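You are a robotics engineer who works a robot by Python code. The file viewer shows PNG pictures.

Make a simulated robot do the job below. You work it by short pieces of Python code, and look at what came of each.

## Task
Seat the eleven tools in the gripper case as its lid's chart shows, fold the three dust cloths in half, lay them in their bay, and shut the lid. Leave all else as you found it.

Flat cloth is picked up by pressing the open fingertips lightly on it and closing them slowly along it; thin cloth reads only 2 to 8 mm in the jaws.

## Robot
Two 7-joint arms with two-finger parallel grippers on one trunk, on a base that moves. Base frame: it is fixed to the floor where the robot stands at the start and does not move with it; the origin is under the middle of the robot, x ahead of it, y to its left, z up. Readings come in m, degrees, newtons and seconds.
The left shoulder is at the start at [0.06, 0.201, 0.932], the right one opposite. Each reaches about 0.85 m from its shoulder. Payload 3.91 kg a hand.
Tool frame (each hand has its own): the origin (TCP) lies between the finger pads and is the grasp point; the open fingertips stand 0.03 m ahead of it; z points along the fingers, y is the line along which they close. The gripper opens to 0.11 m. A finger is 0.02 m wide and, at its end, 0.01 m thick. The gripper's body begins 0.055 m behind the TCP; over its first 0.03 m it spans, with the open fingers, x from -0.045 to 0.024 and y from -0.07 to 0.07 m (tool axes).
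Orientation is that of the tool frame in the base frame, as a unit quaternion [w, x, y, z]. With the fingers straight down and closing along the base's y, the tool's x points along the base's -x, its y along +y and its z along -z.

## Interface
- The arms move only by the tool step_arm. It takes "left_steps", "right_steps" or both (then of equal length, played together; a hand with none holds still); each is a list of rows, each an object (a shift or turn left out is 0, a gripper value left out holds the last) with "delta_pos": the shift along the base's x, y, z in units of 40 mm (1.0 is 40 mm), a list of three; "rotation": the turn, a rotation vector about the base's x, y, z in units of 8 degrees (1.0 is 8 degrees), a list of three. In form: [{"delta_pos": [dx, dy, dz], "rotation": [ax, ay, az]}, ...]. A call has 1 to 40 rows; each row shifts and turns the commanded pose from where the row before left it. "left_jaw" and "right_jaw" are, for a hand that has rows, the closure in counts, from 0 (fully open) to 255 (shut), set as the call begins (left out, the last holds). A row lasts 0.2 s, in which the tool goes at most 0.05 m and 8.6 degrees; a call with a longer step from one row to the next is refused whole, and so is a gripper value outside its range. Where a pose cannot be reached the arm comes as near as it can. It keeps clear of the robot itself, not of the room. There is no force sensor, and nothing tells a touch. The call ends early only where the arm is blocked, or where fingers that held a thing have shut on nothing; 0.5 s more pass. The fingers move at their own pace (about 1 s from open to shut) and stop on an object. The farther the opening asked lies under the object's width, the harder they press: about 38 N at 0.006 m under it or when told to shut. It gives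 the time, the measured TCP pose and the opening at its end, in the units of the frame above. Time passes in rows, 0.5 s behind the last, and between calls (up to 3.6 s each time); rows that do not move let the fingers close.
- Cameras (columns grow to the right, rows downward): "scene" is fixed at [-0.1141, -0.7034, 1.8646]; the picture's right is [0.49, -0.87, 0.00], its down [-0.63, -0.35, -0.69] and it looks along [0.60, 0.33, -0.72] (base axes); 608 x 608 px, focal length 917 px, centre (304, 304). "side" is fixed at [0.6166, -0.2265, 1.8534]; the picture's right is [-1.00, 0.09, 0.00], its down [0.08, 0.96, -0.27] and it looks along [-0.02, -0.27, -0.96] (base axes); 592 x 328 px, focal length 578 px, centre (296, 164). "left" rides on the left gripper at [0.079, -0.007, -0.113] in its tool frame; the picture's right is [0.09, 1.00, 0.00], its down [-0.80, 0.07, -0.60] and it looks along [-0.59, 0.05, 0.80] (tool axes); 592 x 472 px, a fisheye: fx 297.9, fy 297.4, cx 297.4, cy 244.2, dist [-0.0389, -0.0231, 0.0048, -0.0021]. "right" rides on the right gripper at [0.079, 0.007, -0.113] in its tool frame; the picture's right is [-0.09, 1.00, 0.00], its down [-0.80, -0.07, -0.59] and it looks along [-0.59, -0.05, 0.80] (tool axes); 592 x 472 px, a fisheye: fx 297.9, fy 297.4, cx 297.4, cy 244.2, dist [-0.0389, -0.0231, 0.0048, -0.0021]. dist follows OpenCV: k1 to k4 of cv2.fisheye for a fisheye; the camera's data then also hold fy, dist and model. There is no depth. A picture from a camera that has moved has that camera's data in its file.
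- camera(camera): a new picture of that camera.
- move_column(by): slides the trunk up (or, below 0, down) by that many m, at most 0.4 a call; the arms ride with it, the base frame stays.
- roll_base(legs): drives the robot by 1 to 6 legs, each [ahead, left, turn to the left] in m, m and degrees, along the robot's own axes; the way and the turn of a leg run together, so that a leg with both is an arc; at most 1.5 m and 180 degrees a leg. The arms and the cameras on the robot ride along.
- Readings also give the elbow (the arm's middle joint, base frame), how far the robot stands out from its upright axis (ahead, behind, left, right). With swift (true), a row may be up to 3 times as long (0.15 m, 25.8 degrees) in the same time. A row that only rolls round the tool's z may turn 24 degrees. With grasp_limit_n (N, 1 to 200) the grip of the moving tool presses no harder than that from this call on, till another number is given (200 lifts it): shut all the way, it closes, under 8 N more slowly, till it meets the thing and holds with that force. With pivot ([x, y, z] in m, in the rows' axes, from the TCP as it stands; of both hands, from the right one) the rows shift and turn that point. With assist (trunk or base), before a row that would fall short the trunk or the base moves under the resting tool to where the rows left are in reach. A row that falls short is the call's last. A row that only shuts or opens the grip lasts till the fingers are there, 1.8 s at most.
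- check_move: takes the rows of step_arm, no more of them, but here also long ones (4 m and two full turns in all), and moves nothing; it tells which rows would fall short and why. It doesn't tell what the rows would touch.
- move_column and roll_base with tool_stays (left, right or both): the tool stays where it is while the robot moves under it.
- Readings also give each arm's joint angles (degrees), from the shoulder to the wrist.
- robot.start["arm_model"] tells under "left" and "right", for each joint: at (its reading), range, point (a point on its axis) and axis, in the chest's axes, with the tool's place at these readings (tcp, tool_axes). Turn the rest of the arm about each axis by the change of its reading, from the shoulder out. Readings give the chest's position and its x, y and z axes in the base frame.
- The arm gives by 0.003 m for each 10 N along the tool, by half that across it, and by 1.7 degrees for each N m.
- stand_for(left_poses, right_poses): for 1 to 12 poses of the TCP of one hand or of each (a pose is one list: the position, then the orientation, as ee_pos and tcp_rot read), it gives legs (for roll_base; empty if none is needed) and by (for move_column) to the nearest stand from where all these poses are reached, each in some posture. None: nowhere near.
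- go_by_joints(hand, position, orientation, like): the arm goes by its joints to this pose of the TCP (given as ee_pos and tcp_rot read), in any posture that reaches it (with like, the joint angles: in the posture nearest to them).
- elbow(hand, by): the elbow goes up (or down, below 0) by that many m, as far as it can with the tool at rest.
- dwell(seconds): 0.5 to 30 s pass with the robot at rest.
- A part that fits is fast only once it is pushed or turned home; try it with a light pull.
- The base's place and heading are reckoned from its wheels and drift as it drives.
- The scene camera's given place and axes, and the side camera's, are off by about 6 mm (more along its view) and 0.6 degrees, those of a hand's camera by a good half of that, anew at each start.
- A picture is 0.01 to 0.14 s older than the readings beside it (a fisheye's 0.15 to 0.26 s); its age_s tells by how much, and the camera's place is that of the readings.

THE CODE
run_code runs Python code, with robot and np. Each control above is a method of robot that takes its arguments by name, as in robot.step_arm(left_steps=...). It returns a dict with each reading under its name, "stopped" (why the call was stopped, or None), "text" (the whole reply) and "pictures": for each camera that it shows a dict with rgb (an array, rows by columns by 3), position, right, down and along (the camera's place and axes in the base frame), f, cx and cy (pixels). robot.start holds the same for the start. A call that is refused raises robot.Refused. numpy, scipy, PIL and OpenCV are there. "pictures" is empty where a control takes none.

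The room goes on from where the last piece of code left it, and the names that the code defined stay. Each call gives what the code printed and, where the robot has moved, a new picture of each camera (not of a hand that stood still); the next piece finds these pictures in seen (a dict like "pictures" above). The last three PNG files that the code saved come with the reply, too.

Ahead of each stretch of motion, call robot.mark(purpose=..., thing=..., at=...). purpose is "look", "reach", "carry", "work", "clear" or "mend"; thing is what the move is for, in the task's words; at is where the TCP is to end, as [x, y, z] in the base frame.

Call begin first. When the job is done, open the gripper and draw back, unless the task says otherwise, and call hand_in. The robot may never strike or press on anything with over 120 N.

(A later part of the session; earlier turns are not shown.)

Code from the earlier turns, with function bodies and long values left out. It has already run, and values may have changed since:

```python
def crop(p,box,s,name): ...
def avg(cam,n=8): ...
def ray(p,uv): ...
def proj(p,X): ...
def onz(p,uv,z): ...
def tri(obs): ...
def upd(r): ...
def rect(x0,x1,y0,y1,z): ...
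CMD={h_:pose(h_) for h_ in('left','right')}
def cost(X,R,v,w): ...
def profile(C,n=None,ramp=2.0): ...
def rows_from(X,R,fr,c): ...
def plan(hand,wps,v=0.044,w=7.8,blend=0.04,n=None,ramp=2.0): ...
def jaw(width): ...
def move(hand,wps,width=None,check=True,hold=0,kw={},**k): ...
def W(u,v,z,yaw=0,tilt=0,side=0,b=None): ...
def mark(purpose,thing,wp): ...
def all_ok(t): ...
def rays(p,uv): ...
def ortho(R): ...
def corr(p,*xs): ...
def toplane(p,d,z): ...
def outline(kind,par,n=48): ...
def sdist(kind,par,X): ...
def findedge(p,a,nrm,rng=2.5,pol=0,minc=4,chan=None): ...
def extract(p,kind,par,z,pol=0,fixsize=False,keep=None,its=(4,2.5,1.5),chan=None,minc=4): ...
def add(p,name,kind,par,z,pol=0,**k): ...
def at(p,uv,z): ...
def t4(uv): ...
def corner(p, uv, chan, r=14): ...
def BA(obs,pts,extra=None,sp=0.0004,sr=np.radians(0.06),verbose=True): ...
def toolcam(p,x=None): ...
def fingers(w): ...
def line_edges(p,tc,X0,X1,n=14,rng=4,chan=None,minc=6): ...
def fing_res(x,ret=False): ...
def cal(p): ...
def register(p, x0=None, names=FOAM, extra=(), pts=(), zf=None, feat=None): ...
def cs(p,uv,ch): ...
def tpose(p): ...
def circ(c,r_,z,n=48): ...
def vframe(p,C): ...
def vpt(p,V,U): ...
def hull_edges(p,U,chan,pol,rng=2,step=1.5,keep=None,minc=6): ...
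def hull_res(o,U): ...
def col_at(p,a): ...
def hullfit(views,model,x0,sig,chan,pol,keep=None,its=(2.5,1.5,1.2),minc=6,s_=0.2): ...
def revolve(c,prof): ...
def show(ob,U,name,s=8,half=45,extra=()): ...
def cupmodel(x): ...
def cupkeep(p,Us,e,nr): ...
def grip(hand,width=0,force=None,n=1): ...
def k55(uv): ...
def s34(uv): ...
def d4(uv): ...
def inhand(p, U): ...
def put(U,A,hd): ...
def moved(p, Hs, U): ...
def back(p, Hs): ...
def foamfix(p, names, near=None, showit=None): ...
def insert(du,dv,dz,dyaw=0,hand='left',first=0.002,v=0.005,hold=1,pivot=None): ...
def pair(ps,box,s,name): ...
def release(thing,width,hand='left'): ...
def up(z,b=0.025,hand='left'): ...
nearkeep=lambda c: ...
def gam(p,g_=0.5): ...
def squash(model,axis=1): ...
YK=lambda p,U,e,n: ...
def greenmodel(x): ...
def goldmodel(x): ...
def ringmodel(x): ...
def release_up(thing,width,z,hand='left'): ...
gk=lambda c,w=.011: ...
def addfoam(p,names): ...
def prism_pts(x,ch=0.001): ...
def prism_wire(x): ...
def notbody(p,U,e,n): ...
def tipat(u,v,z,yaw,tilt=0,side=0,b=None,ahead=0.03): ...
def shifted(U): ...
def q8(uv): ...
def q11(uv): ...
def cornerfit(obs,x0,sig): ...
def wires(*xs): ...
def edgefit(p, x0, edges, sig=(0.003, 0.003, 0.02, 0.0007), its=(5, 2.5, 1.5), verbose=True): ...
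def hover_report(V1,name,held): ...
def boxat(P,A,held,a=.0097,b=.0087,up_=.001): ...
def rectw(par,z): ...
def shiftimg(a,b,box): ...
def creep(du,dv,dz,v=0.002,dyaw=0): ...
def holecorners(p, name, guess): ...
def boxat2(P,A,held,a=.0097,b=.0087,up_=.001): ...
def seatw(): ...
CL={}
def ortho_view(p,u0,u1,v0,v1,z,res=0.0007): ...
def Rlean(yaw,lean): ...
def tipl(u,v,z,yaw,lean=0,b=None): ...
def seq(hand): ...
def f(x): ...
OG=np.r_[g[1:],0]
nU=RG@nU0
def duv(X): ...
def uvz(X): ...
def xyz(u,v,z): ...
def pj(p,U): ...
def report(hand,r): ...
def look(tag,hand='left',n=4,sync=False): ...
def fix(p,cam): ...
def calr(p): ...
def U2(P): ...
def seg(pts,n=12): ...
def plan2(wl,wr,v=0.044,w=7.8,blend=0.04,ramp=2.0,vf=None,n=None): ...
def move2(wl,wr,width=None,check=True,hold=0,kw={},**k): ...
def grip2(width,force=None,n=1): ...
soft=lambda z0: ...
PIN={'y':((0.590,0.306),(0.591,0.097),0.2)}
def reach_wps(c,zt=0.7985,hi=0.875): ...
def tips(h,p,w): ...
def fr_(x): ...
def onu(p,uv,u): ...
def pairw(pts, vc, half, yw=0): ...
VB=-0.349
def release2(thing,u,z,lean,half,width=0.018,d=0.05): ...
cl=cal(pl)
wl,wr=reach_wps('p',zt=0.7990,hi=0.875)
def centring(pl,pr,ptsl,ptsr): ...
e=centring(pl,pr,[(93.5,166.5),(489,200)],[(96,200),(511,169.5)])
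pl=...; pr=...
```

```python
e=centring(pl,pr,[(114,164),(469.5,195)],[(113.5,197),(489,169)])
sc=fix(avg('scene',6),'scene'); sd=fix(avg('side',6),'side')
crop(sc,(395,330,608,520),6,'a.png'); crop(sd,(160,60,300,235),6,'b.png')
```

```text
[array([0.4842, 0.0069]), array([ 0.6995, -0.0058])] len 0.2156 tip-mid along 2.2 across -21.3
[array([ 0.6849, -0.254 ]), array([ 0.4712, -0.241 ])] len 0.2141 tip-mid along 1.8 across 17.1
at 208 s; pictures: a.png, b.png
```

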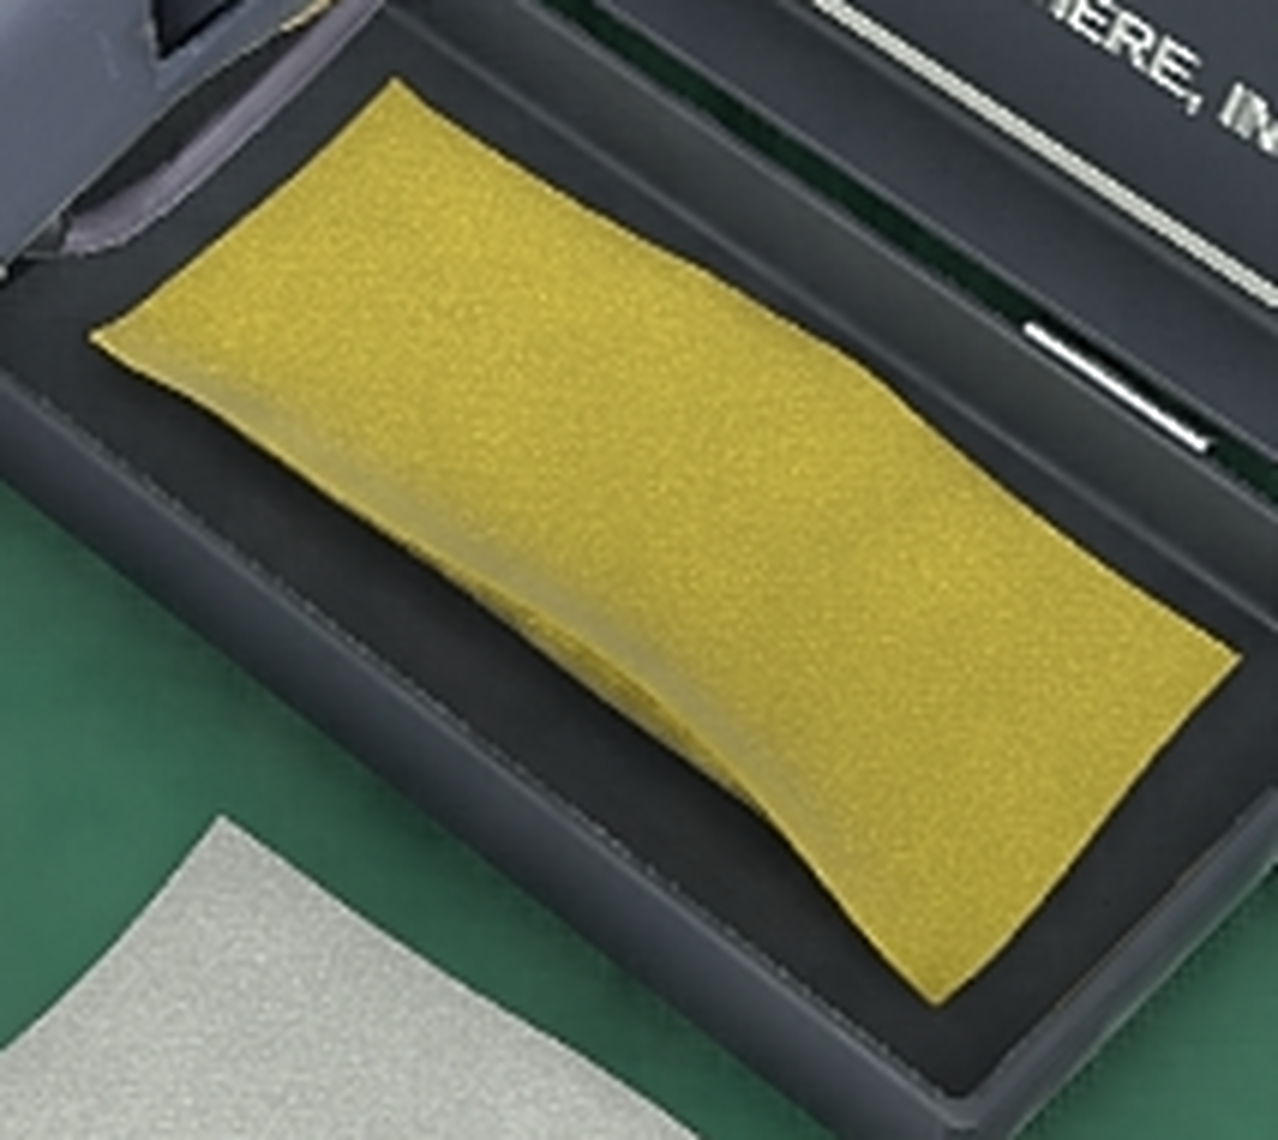

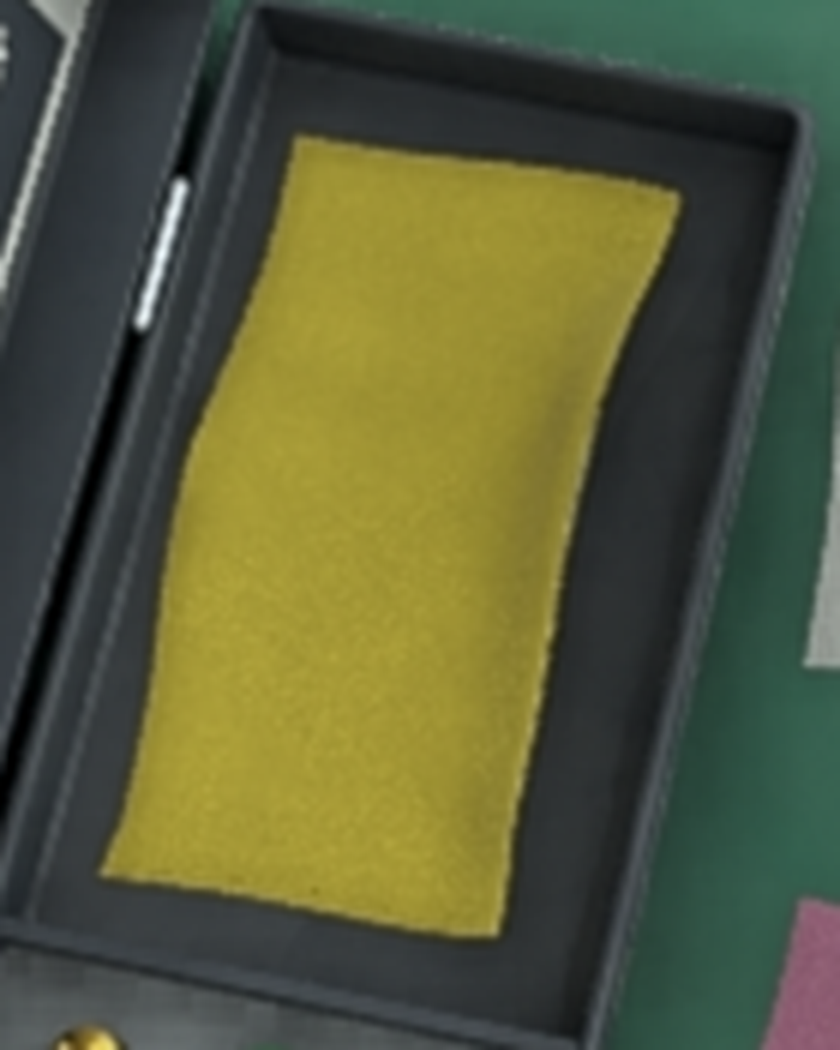

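```python
S1=lambda x,y:(np.array([x,y])+.5)/6-.5+[395,330]; S2=lambda x,y:(np.array([x,y])+.5)/6-.5+[160,60]
for nm,p1,p2 in (('far-left',(395,76),(100,877)),('far-right',(1243,657),(294,135)),('near-right',(938,1007),(684,192)),('near-left',(88,335),(501,938))):
    X,e=tri([(sc,S1(*p1)),(sd,S2(*p2))]); print(nm,uvz(X),e)
o,d=ray(sc,S1(610,660))
for z in (0.81,0.82,0.83,0.84): X=onz(sc,S1(610,660),z); print(z,uvz(X),(proj(sd,X)-[160,60]+.5)*6)
half=np.linalg.norm(CMD['left'][0]-CMD['right'][0])/2; print(half)
def carry_wps(c,half,z1=0.94):
    (ul,vl),(ur,vr),yw=PIN[c]
    wl,wr=pairw([(0.87,VB,0.975,30,0.04),(0.903,VB,z1,32,0)],VB,half,-0.65)
    return [tipl(ul,vl,0.965,-90+yw,0,0.04)]+wl,[tipl(ur,vr,0.965,90+yw,0,0.04)]+wr
liftv=lambda T: np.where(T[:,0]*0+ (T-OG)@nU<0.62,np.minimum(0.025,0.004+0.8*np.maximum(T[:,2]-0.799,0)),0.04)
wl,wr=carry_wps('p',half)
wl.insert(1,pairw([(0.70,-0.27,0.985,12,0.06)],VB,half,-1.5)[0][0]); wr.insert(1,pairw([(0.70,-0.27,0.985,12,0.06)],VB,half,-1.5)[1][0])
a=move2(wl,wr,check='only',v=0.04,ramp=3,vf=liftv)
Pl=CMD['left'][0]+np.cumsum([np.array(x['delta_pos'])*.04 for x in a['left_steps']],0); Pr=CMD['right'][0]+np.cumsum([np.array(x['delta_pos'])*.04 for x in a['right_steps']],0)
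print(np.round(np.linalg.norm(Pl-Pr,axis=1),4)); print(np.round([uvz(p) for p in Pl],3).tolist())
```

```text
far-left [ 0.9015 -0.2139  0.8065] [array([-0.3,  0.1]), array([-0.2, -0.2])]
far-right [ 0.9023 -0.4637  0.8067] [array([-0.1,  0. ]), array([-0., -0.])]
near-right [ 0.774  -0.4695  0.8081] [array([ 0., -0.]), array([0., 0.])]
near-left [ 0.7766 -0.219   0.8155] [array([-0.5,  0.1]), array([-0.3, -0.3])]
0.81 [ 0.795  -0.3635  0.81  ] [547.8774 484.0054]
0.82 [ 0.7883 -0.3668  0.82  ] [569.2803 468.3891]
0.83 [ 0.7815 -0.3701  0.83  ] [591.0439 452.5096]
0.84 [ 0.7748 -0.3734  0.84  ] [613.1773 436.3603]
0.10513116807112913
22 every row is in reach
[0.2103 0.2103 0.2103 0.2103 0.2103 0.2103 0.2103 0.2103 0.2102 0.2102 0.2103 0.2103 0.2103 0.2104 0.2104 0.2103 0.2103 0.2103 0.2103 0.2103 0.2103 0.2103]
[[0.592, -0.022, 0.83], [0.592, -0.022, 0.833], [0.592, -0.022, 0.841], [0.592, -0.022, 0.86], [0.592, -0.022, 0.884], [0.592, -0.022, 0.908], [0.592, -0.022, 0.932], [0.592, -0.022, 0.956], [0.595, -0.026, 0.979], [0.605, -0.04, 0.995], [0.619, -0.059, 1.0], [0.636, -0.083, 1.003], [0.658, -0.113, 1.007], [0.682, -0.142, 1.011], [0.71, -0.167, 1.012], [0.742, -0.187, 1.01], [0.776, -0.204, 1.008], [0.81, -0.221, 1.005], [0.844, -0.236, 0.999], [0.87, -0.243, 0.984], [0.884, -0.244, 0.97], [0.888, -0.244, 0.965]]
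at 208 s; pictures: scene, side
```

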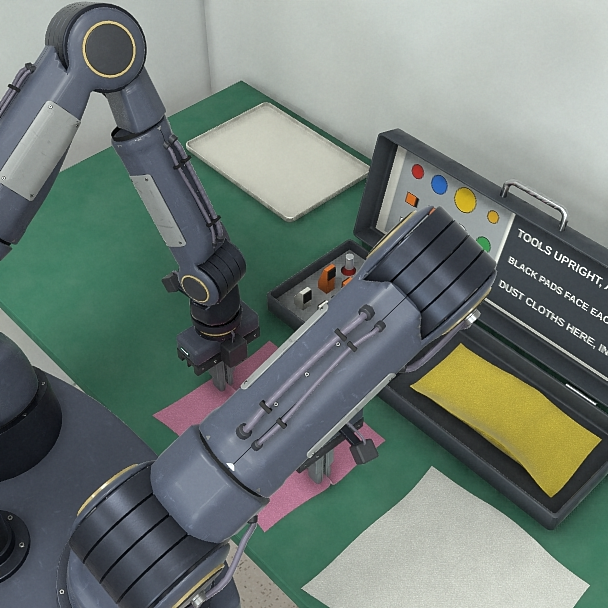

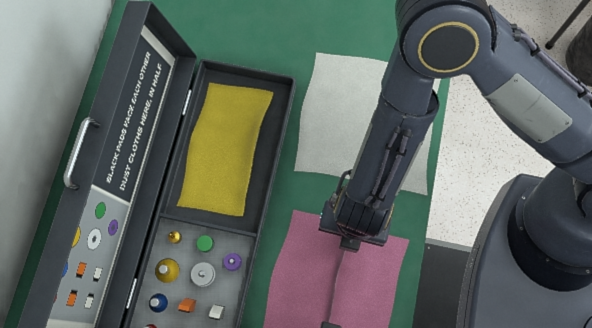

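```python
mark('carry','pink dust cloth',wl[-1])
r=move2(wl,wr,v=0.04,ramp=3,vf=liftv)
pl=look('p hover','left'); pr=look('p hover','right')
```

```text
left t=213.0 tip=[ 0.904  -0.243   0.9409] err_mm=[-0.2  0.6  0.9] rot=[0.56 0.   0.11] w=0.0025 q=[-26.4, 77.7, 11.6, 46.7, -60.6, 50.2, -30.1] chest=[0.1726, -0.1767, 1.1319] stop=None
right t=213.0 tip=[ 0.9017 -0.4544  0.9396] err_mm=[ 0.1 -0.2 -0.3] rot=[ 0.18  0.37 -0.23] w=0.0025 q=[26.7, 51.8, 24.9, 73.4, -57.4, 31.3, -68.9] chest=[0.1726, -0.1767, 1.1319] stop=None
  [p hover] left tip=[ 0.904  -0.2437  0.941 ] err_mm=[-0.14 -0.04  0.98] rot=[0.44 0.09 0.07]
  [p hover] right tip=[ 0.9016 -0.4541  0.9394] err_mm=[-0.09  0.05 -0.53] rot=[ 0.12  0.37 -0.13]
at 214 s; pictures: scene, right, left, side
```

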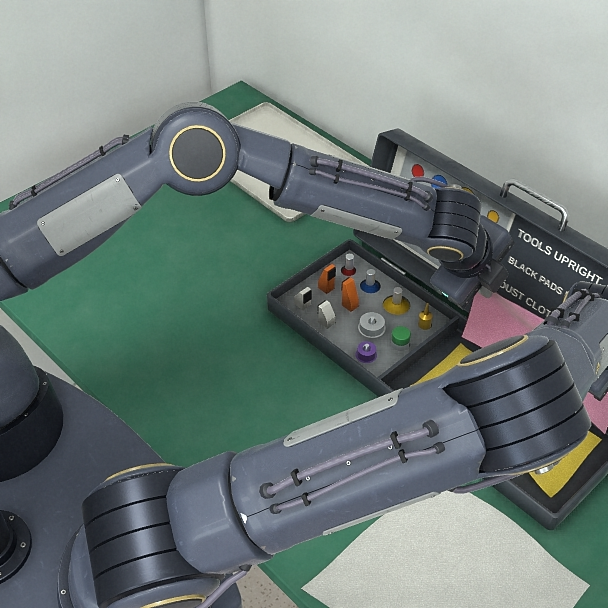

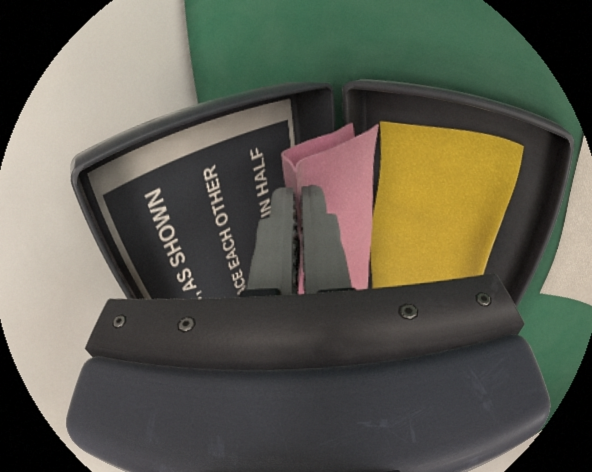

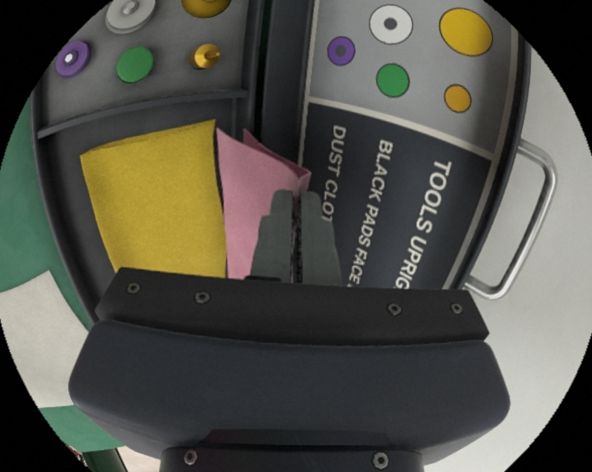

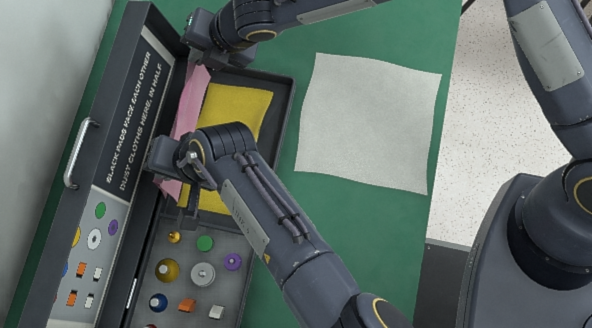

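```python
cl=cal(pl); cr=calr(pr); print([at(cl,uv,0.832) for uv in ((216,127),(243,128))],[at(cr,uv,0.832) for uv in ((379,123),(353,123))])
wl,wr=pairw([(0.907,VB,0.923,32,0.012),(0.891,VB,0.906,32,0.02),(0.856,VB,0.882,33,0.02),(0.820,VB,0.851,34,0.02),(0.791,VB,0.825,35,0)],VB,half,-0.65)
mark('carry','pink dust cloth',wl[-1])
r=move2(wl,wr,v=0.014,ramp=2)
pl=look('p laid','left'); pr=look('p laid','right')
```

```text
[array([ 0.8943, -0.2208]), array([ 0.9181, -0.2245])] [array([ 0.8926, -0.4719]), array([ 0.9141, -0.4697])]
left t=217.3 tip=[ 0.792  -0.2429  0.8257] err_mm=[-0.1  0.7  0.7] rot=[0.45 0.09 0.13] w=0.0025 q=[-37.4, 78.5, -4.7, 76.2, -80.5, 31.5, 14.3] chest=[0.1724, -0.1763, 1.1307] stop=None
right t=217.3 tip=[ 0.7899 -0.4538  0.8253] err_mm=[0.2 0.3 0.4] rot=[-0.05  0.33 -0.03] w=0.0025 q=[-3.0, 57.7, -34.8, 99.7, -53.2, -21.4, -45.9] chest=[0.1724, -0.1763, 1.1307] stop=None
  [p laid] left tip=[ 0.792 -0.244  0.826] err_mm=[-0.1  -0.27  1.07] rot=[0.37 0.17 0.06]
  [p laid] right tip=[ 0.7899 -0.4539  0.8252] err_mm=[0.27 0.26 0.28] rot=[-0.12  0.38  0.01]
at 217 s; pictures: scene, right, left, side
```

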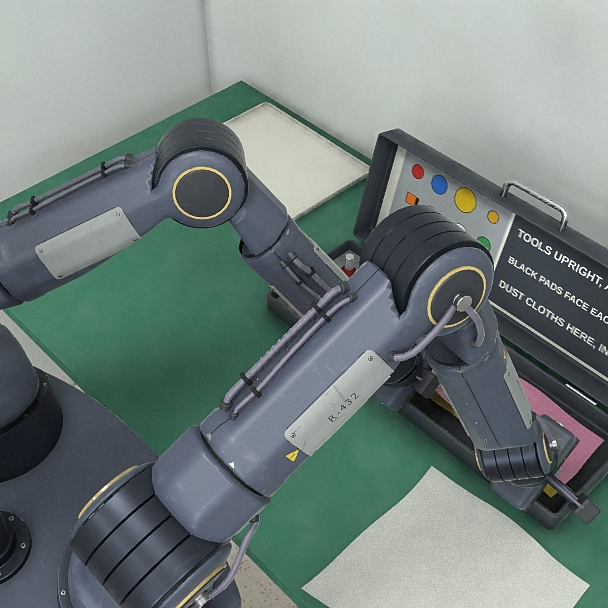

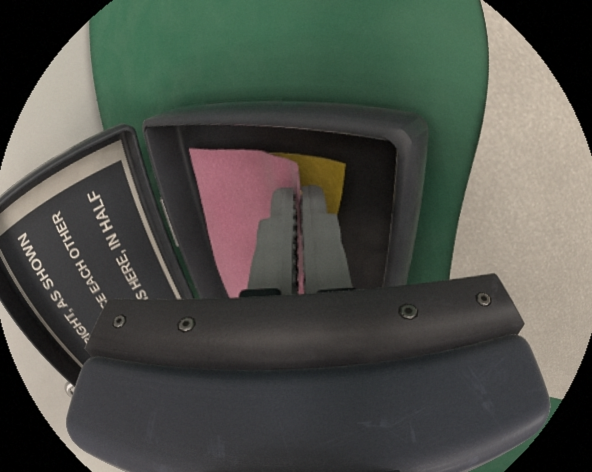

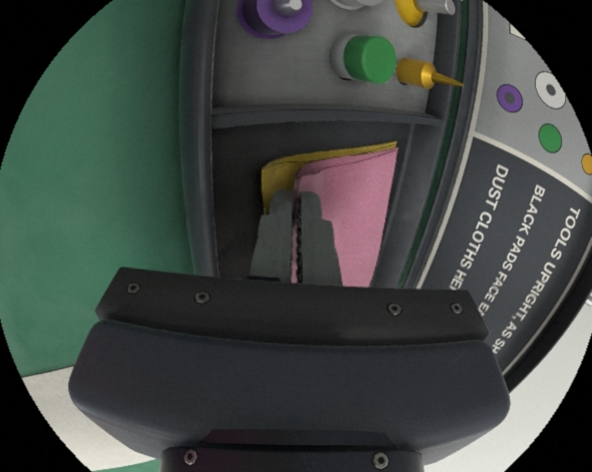

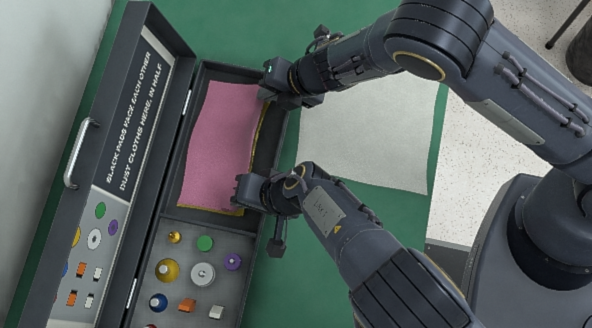

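```python
r=release2('pink dust cloth',0.791,0.825,35,half)
pl=look('p rel','left'); pr=look('p rel','right')
crop(avg('side',4),(140,40,340,240),5,'a.png')
```

```text
left t=219.6 tip=[ 0.7633 -0.243   0.8704] err_mm=[-0.2  0.6  0.5] rot=[ 0.48  0.01 -0.01] w=0.0186 q=[-36.0, 70.5, 1.5, 81.3, -72.1, 36.5, 4.2] chest=[0.1721, -0.1764, 1.1307] stop=None
right t=219.6 tip=[ 0.7614 -0.4543  0.8704] err_mm=[ 0.3 -0.2  0.5] rot=[ 0.1   0.06 -0.18] w=0.0186 q=[4.2, 44.0, -21.3, 104.6, -75.6, -6.3, -33.3] chest=[0.1721, -0.1764, 1.1307] stop=None
  [p rel] left tip=[ 0.7632 -0.244   0.8707] err_mm=[-0.32 -0.32  0.79] rot=[ 0.34  0.1  -0.03]
  [p rel] right tip=[ 0.7615 -0.4544  0.8702] err_mm=[ 0.44 -0.32  0.27] rot=[ 0.06  0.17 -0.07]
at 220 s; pictures: scene, right, left, side, a.png
```

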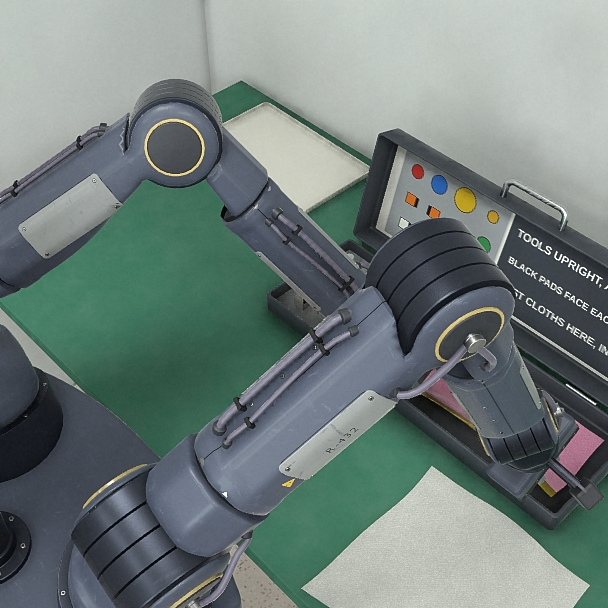

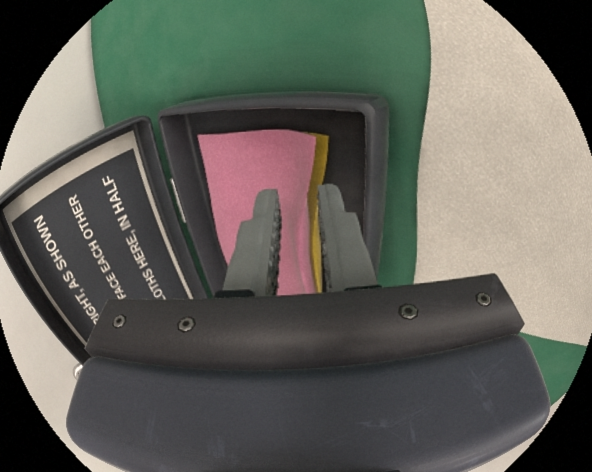

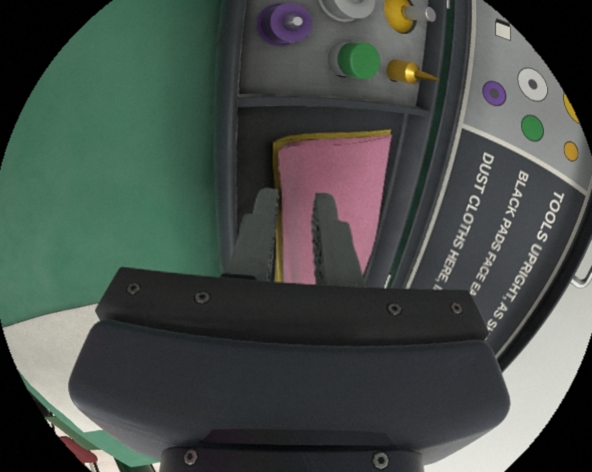

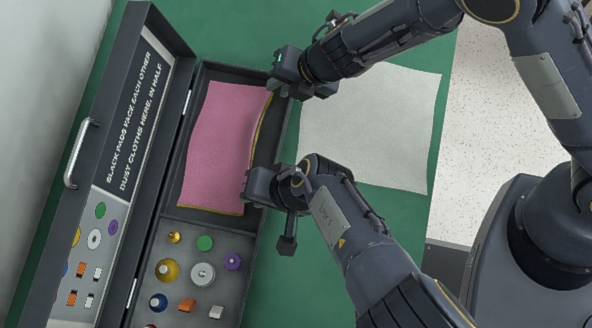

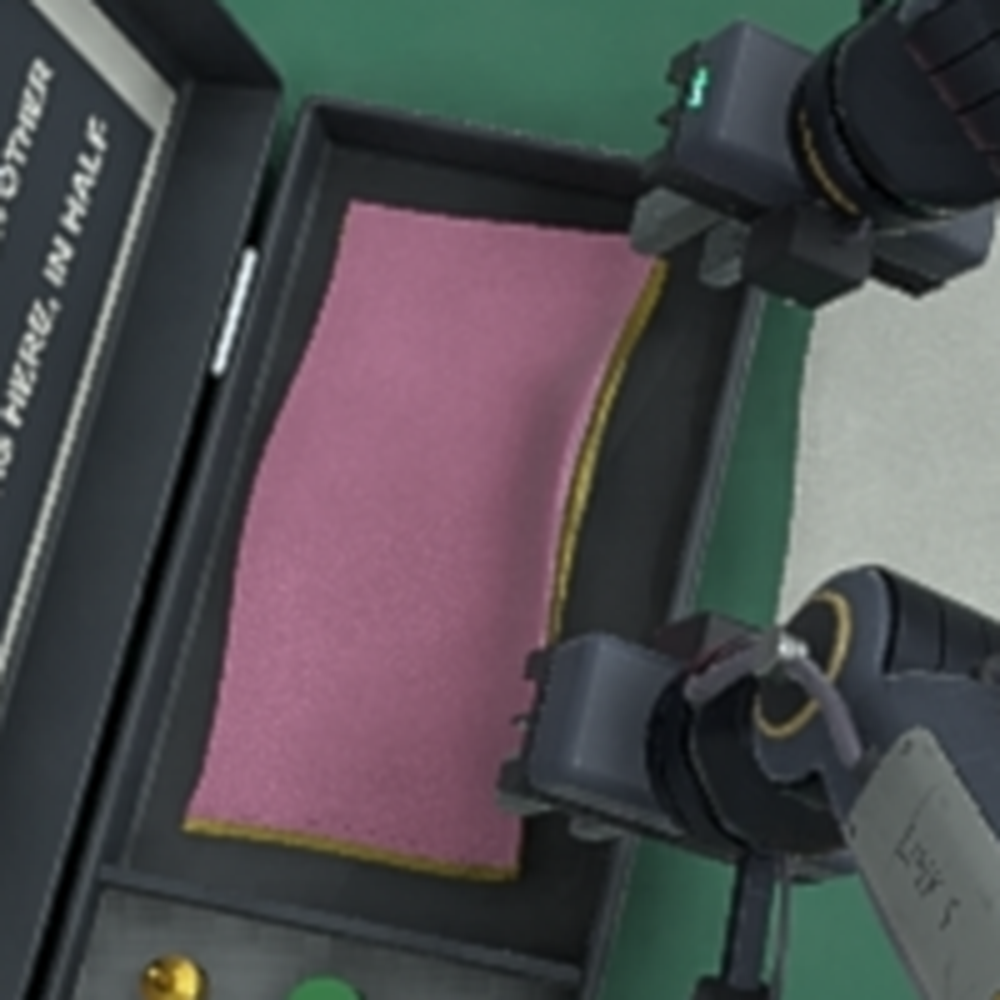

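```python
PIN['w']=((0.579,-0.352),(0.5838,-0.562),1.3)
wl,wr=reach_wps('w',zt=0.7990,hi=0.875)
mark('reach','white dust cloth',wl[-1])
r=move2(wl,wr,width=0.05,vf=soft(0.803))
pl=look('w press','left'); pr=look('w press','right')
```

```text
left t=221.8 tip=[ 0.5787 -0.3509  0.8017] err_mm=[-0.2  0.9  2.7] rot=[ 0.32  0.05 -0.26] w=0.0496 q=[-37.4, 85.5, 21.4, 69.3, -48.0, 52.7, -7.5] chest=[0.1711, -0.1765, 1.1321] stop=None
right t=221.8 tip=[ 0.5837 -0.5618  0.8014] err_mm=[0.  0.3 2.4] rot=[-0.19  0.13 -0.26] w=0.0495 q=[52.2, 44.0, 18.3, 103.3, -57.3, 33.9, -83.3] chest=[0.1711, -0.1765, 1.1321] stop=None
  [w press] left tip=[ 0.579  -0.3518  0.8016] err_mm=[0.08 0.14 2.63] rot=[ 0.17  0.14 -0.28]
  [w press] right tip=[ 0.5835 -0.5618  0.8014] err_mm=[-0.14  0.31  2.35] rot=[-0.19  0.27 -0.18]
at 222 s; pictures: scene, right, left, side
```

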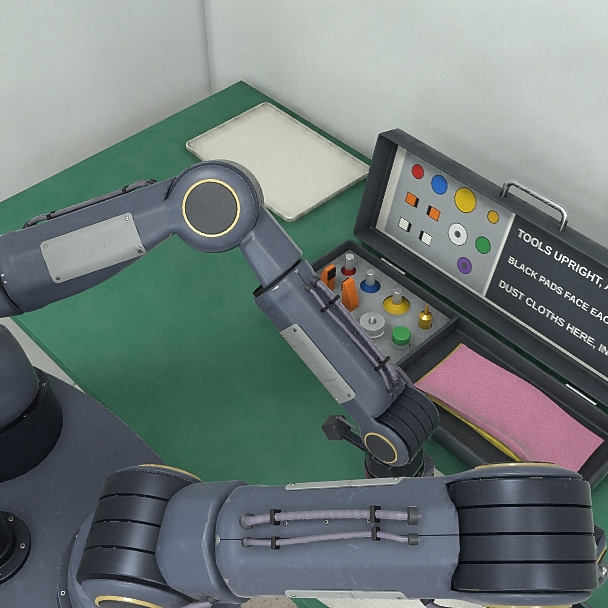

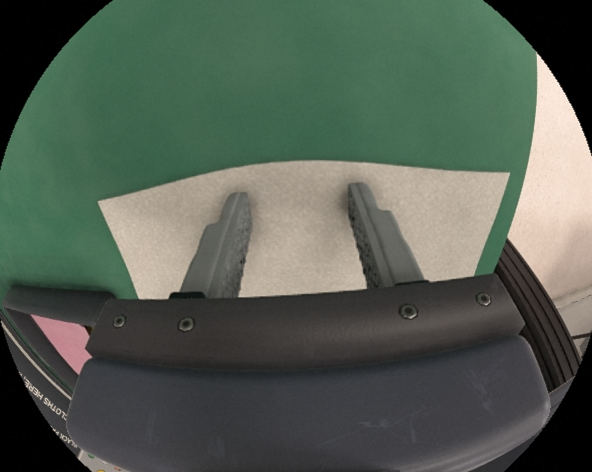

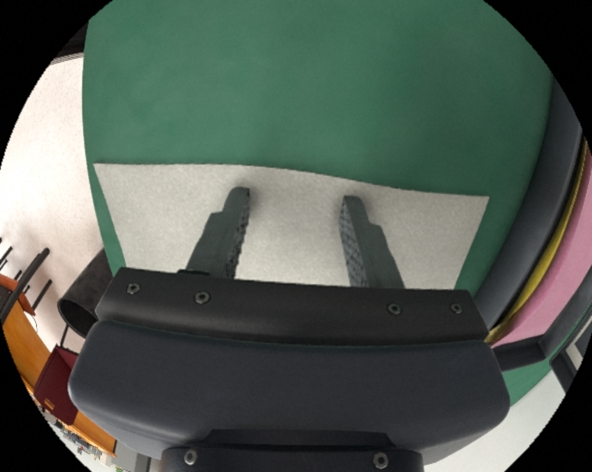

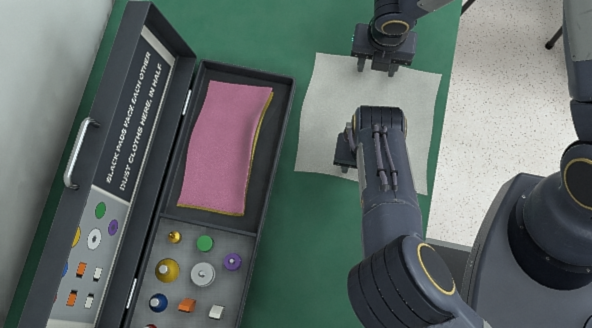

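```python
e=centring(pl,pr,[(94,163),(490,197)],[(97,201),(510,172)])
if max(abs(x) for x in e)<0.005:
    mark('work','white dust cloth',wl[-1])
    r=grip2(0,force=15,n=2)
    pl=look('w pinch','left'); pr=look('w pinch','right')
sc=fix(avg('scene',6),'scene'); sd=fix(avg('side',6),'side')
crop(sc,(395,330,608,520),6,'a.png'); crop(sd,(160,60,300,235),6,'b.png')
```

```text
[array([ 0.4517, -0.3304]), array([ 0.7015, -0.3275])] len 0.2498 tip-mid along 2.1 across -22.9
[array([ 0.703, -0.577]), array([ 0.4565, -0.5796])] len 0.2466 tip-mid along 3.9 across 16.5
left t=225.5 tip=[ 0.5791 -0.3513  0.8016] err_mm=[-0.1  0.7  2.6] rot=[ 0.12 -0.23  0.06] w=0.0025 q=[-37.5, 85.3, 21.2, 69.5, -48.0, 52.3, -7.0] chest=[0.171, -0.1764, 1.1319] stop=None
right t=225.5 tip=[ 0.5838 -0.5617  0.8014] err_mm=[0.1 0.4 2.4] rot=[-0.12  0.23 -0.26] w=0.0027 q=[52.2, 44.0, 18.4, 103.2, -57.2, 34.0, -83.5] chest=[0.171, -0.1764, 1.1319] stop=None
  [w pinch] left tip=[ 0.5793 -0.3521  0.8016] err_mm=[ 0.26 -0.11  2.64] rot=[-0.03 -0.1   0.06]
  [w pinch] right tip=[ 0.5837 -0.5618  0.8014] err_mm=[0.04 0.27 2.41] rot=[-0.15  0.29 -0.16]
at 226 s; pictures: scene, right, left, side, a.png, b.png
```

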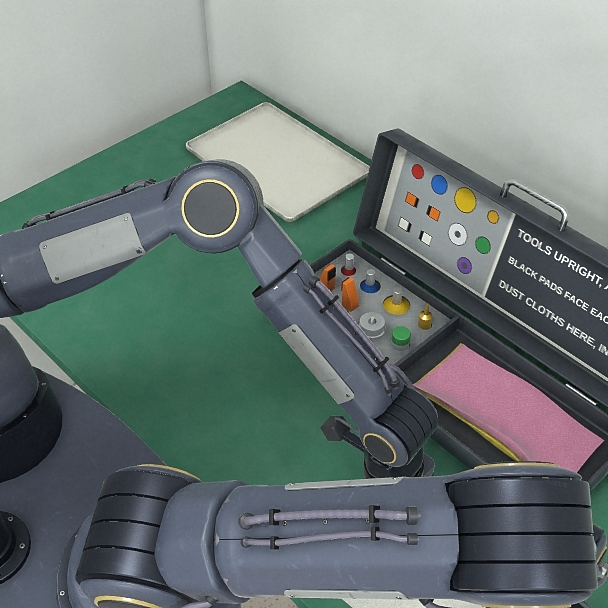

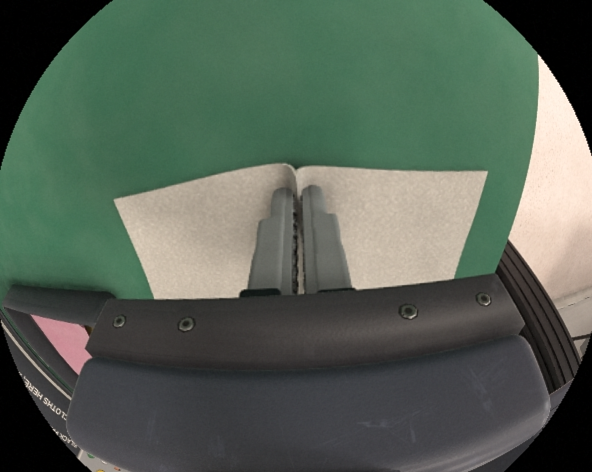

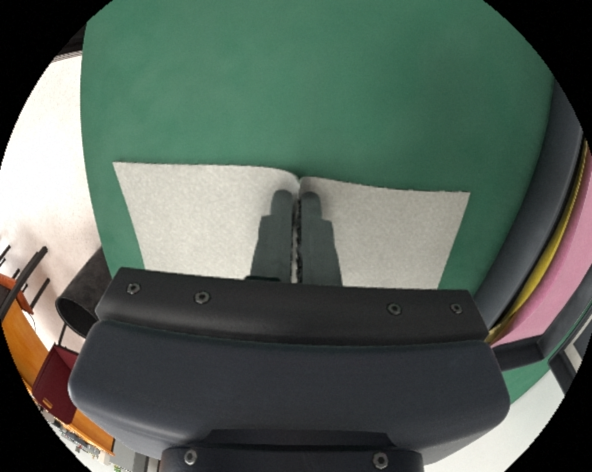

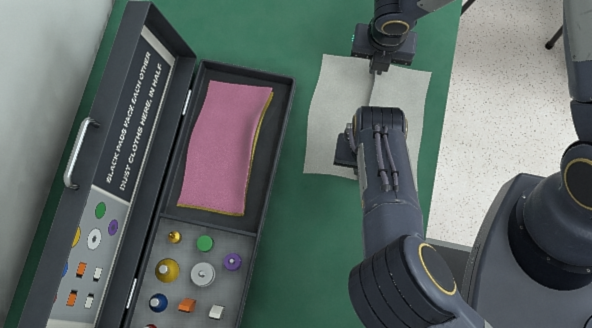

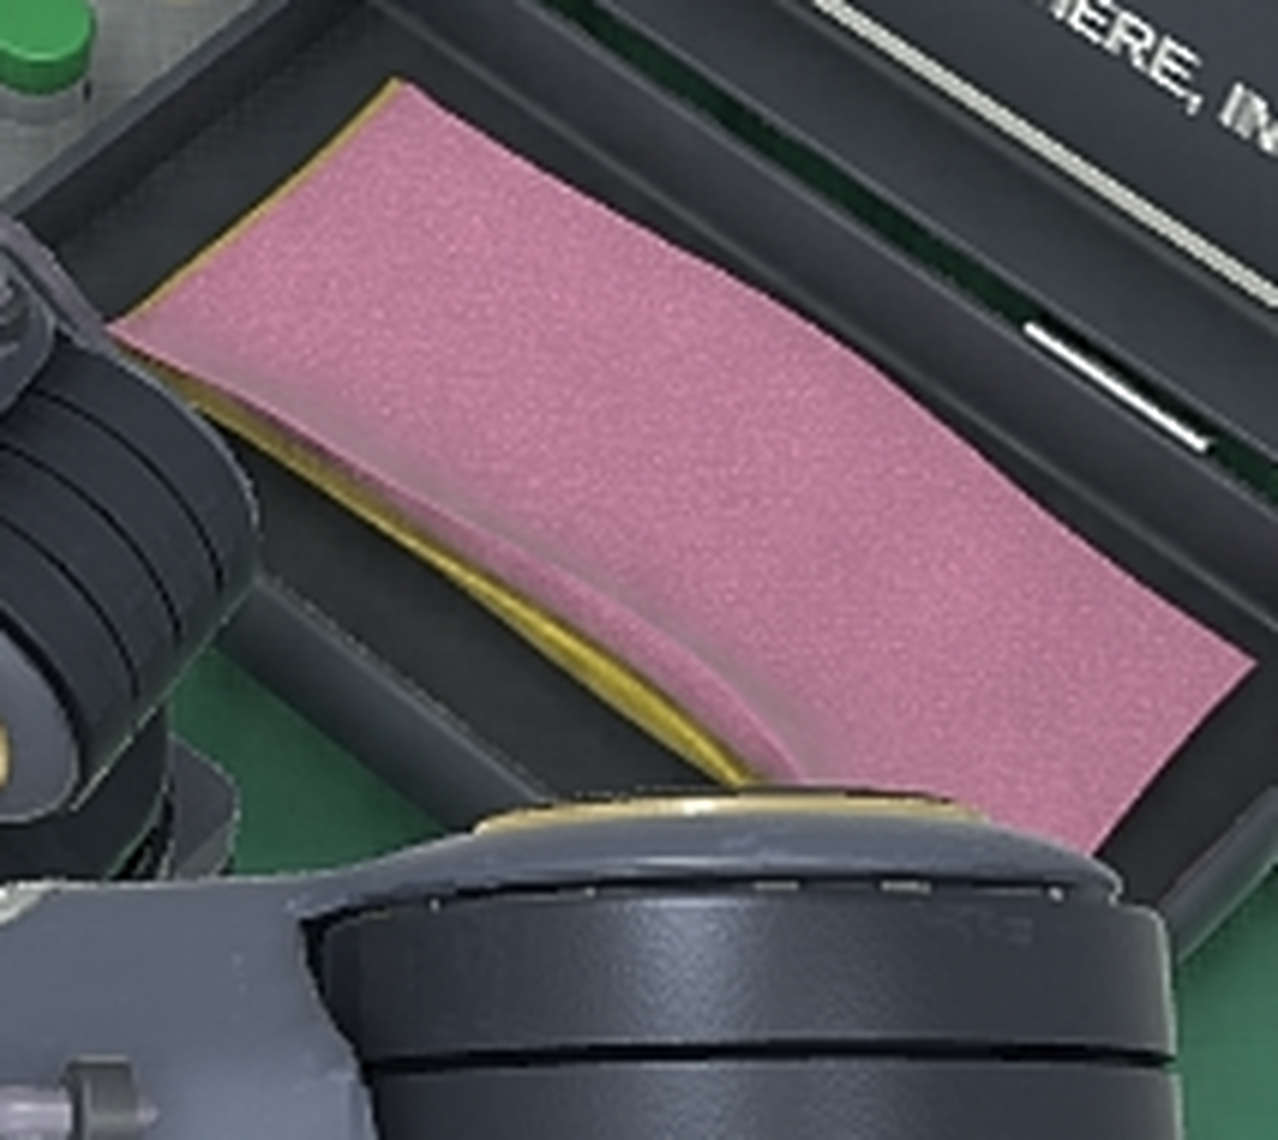

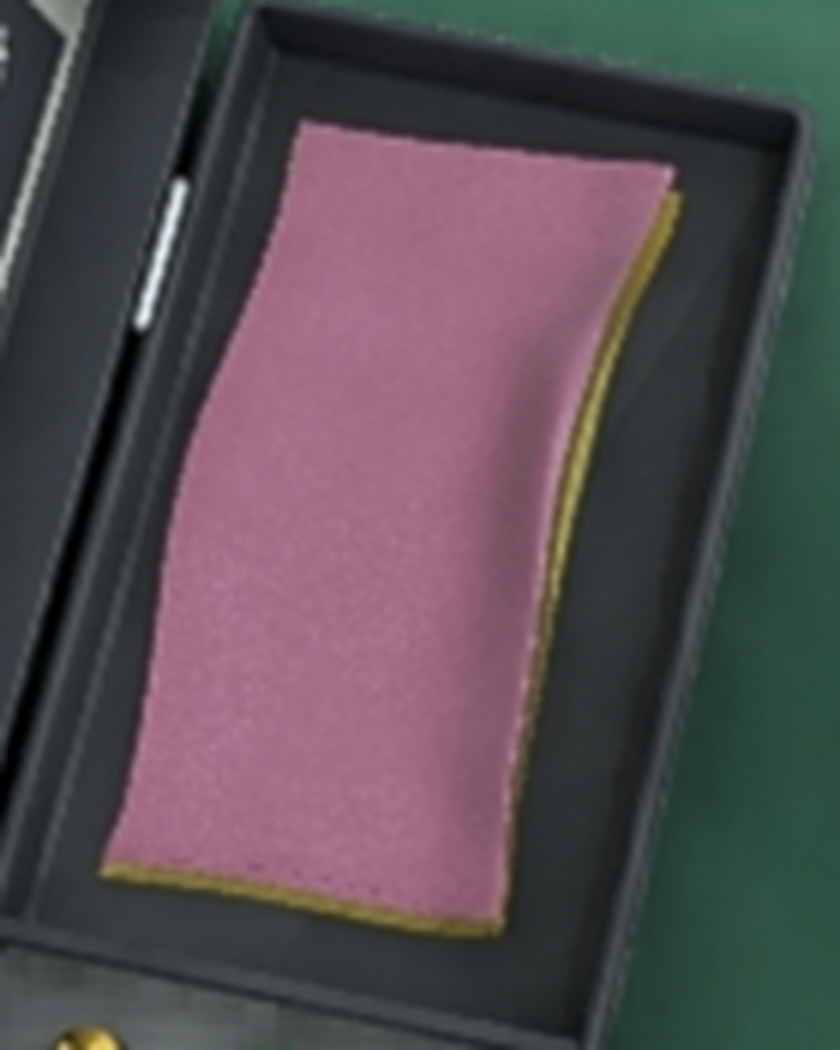

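```python
e=centring(pl,pr,[(112.5,162),(470.5,192.5)],[(113,199),(488,170.5)])
half=np.linalg.norm(CMD['left'][0]-CMD['right'][0])/2; VB=-0.347
(ul,vl),(ur,vr),yw=PIN['w']
wl,wr=pairw([(0.86,VB,0.975,28,0.04),(0.897,VB,0.942,30,0)],VB,half,-0.65)
wl=[tipl(ul,vl,0.97,-90+yw,0,0.045)]+wl; wr=[tipl(ur,vr,0.97,90+yw,0,0.045)]+wr
mark('carry','white dust cloth',wl[-1])
r=move2(wl,wr,v=0.04,ramp=3,vf=liftv)
pl=look('w hover','left'); pr=look('w hover','right')
```

```text
[array([ 0.4681, -0.331 ]), array([ 0.6846, -0.3275])] len 0.2165 tip-mid along 2.6 across -22.9
[array([ 0.6898, -0.5763]), array([ 0.4754, -0.5794])] len 0.2145 tip-mid along 1.3 across 16.0
left t=230.0 tip=[ 0.8979 -0.2411  0.9429] err_mm=[-0.3  0.7  0.9] rot=[0.55 0.1  0.01] w=0.0025 q=[-25.2, 77.3, 14.9, 46.6, -61.2, 52.8, -31.6] chest=[0.1727, -0.1765, 1.1317] stop=None
right t=230.0 tip=[ 0.8959 -0.4513  0.9424] err_mm=[0.3 0.8 0.5] rot=[ 0.07  0.4  -0.26] w=0.0025 q=[27.0, 51.6, 26.8, 73.1, -57.5, 35.0, -69.1] chest=[0.1727, -0.1765, 1.1317] stop=None
  [w hover] left tip=[ 0.8978 -0.2423  0.9434] err_mm=[-0.35 -0.49  1.43] rot=[ 0.49  0.2  -0.07]
  [w hover] right tip=[ 0.8961 -0.452   0.9418] err_mm=[ 0.5   0.15 -0.07] rot=[-0.    0.55 -0.29]
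at 231 s; pictures: scene, right, left, side
```

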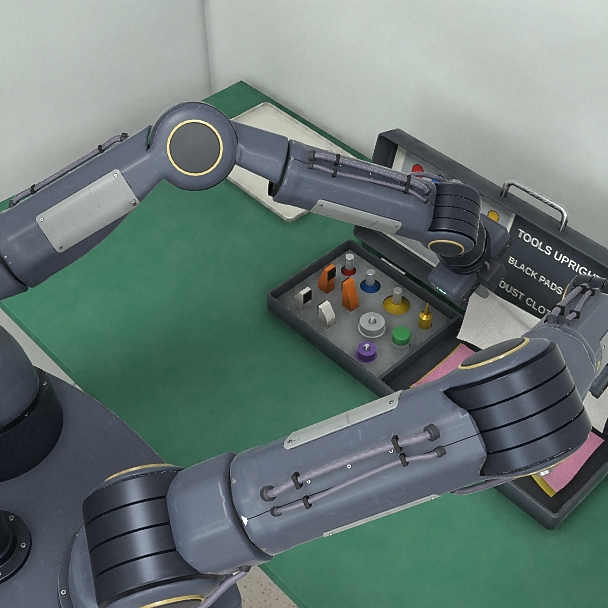

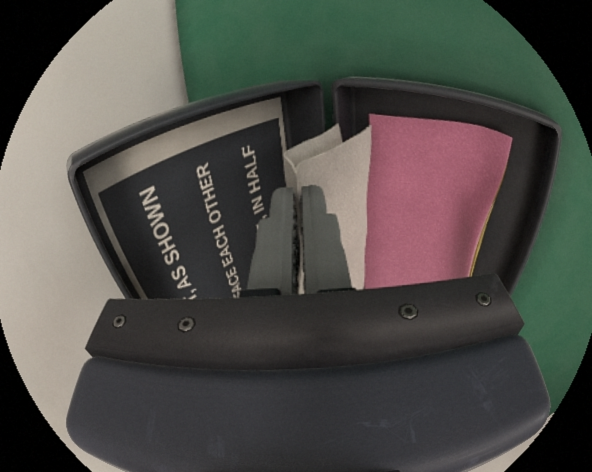

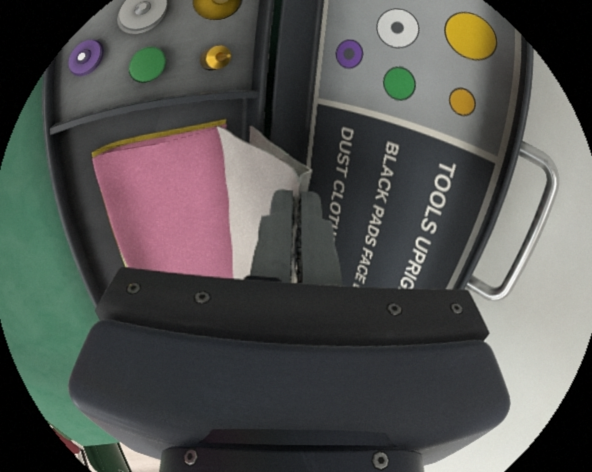

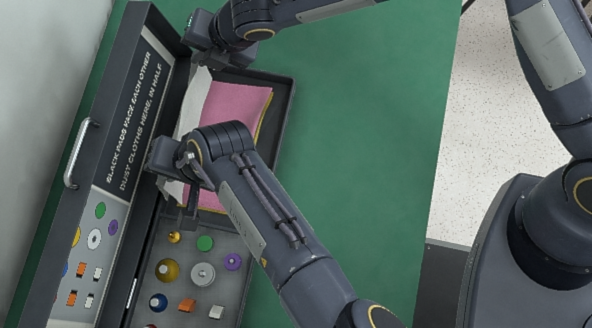

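```python
cl=cal(pl); cr=calr(pr); print([at(cl,uv,0.834) for uv in ((217,125),(252,126))],[at(cr,uv,0.834) for uv in ((371,125),(338,124))])
wl,wr=pairw([(0.904,VB,0.925,30,0.012),(0.887,VB,0.908,30,0.02),(0.851,VB,0.884,31,0.02),(0.813,VB,0.853,31,0.02),(0.783,VB,0.826,31,0)],VB,half,-0.65)
mark('carry','white dust cloth',wl[-1])
r=move2(wl,wr,v=0.014,ramp=2)
pl=look('w laid','left'); pr=look('w laid','right')
```

```text
[array([ 0.8852, -0.2178]), array([ 0.916 , -0.2219])] [array([ 0.8897, -0.4675]), array([ 0.9173, -0.466 ])]
left t=234.1 tip=[ 0.7838 -0.2415  0.8265] err_mm=[-0.4  0.2  0.5] rot=[ 0.53  0.11 -0.02] w=0.0025 q=[-33.6, 77.4, 0.8, 75.9, -77.3, 34.5, 7.2] chest=[0.1724, -0.1764, 1.1318] stop=None
right t=234.1 tip=[ 0.7823 -0.4523  0.8265] err_mm=[ 0.5 -0.3  0.5] rot=[ 0.29  0.05 -0.35] w=0.0025 q=[0.0, 54.9, -29.4, 99.1, -62.8, -14.3, -39.5] chest=[0.1724, -0.1764, 1.1318] stop=None
  [w laid] left tip=[ 0.7839 -0.2425  0.8268] err_mm=[-0.2  -0.69  0.86] rot=[ 0.44  0.1  -0.08]
  [w laid] right tip=[ 0.7823 -0.4524  0.8263] err_mm=[ 0.55 -0.37  0.37] rot=[ 0.18  0.17 -0.25]
at 234 s; pictures: scene, right, left, side
```

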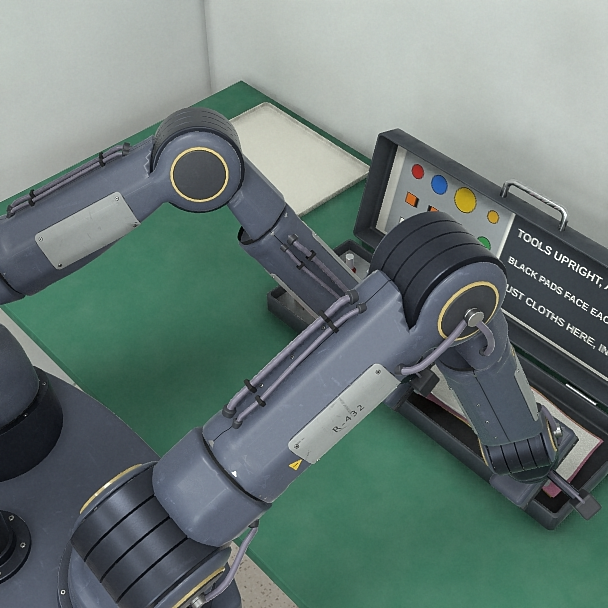

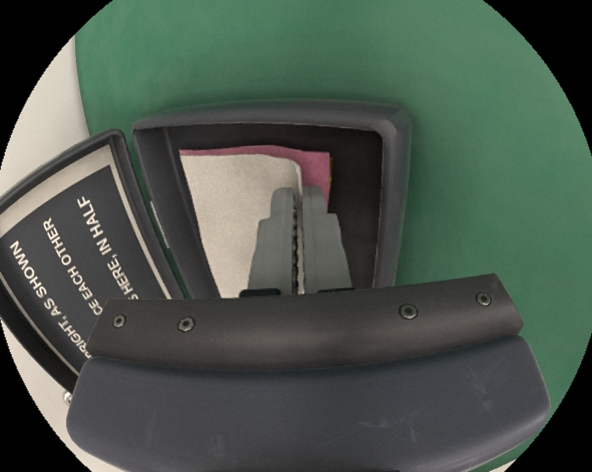

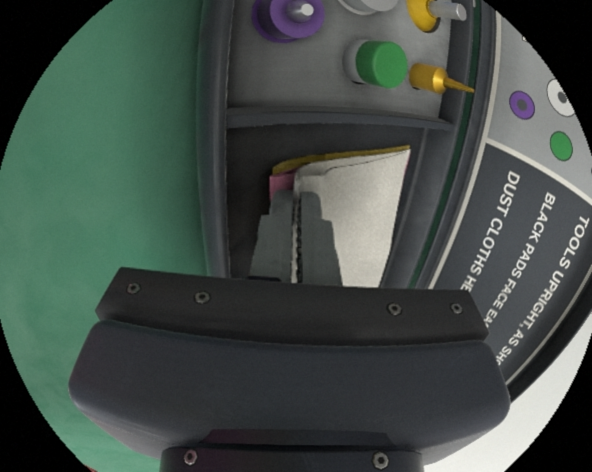

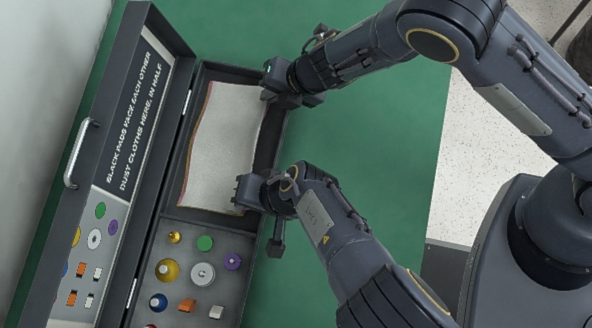

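```python
r=release2('white dust cloth',0.783,0.826,31,half,width=0.017)
pl=look('w rel','left'); pr=look('w rel','right')
crop(avg('side',4),(140,40,340,240),5,'a.png'); crop(pl,(200,90,460,290),5,'b.png'); crop(pr,(140,90,400,300),5,'c.png')
```

```text
left t=236.2 tip=[ 0.7576 -0.2409  0.8739] err_mm=[-1.   0.9  1. ] rot=[ 0.49 -0.27 -0.13] w=0.0166 q=[-32.2, 69.9, 6.8, 80.3, -69.5, 40.2, -1.6] chest=[0.1721, -0.1765, 1.1324] stop=None
right t=236.2 tip=[ 0.756  -0.4528  0.8735] err_mm=[ 0.  -0.6  0.7] rot=[-0.17  0.23 -0.1 ] w=0.0166 q=[21.9, 41.5, 3.9, 103.1, -70.1, 11.4, -47.6] chest=[0.1721, -0.1765, 1.1324] stop=None
  [w rel] left tip=[ 0.7577 -0.2418  0.8742] err_mm=[-0.83  0.06  1.3 ] rot=[ 0.41 -0.2  -0.16]
  [w rel] right tip=[ 0.7558 -0.4531  0.8733] err_mm=[-0.09 -0.93  0.52] rot=[-0.19  0.32 -0.14]
at 236 s; pictures: scene, right, left, side, a.png, b.png, c.png
```

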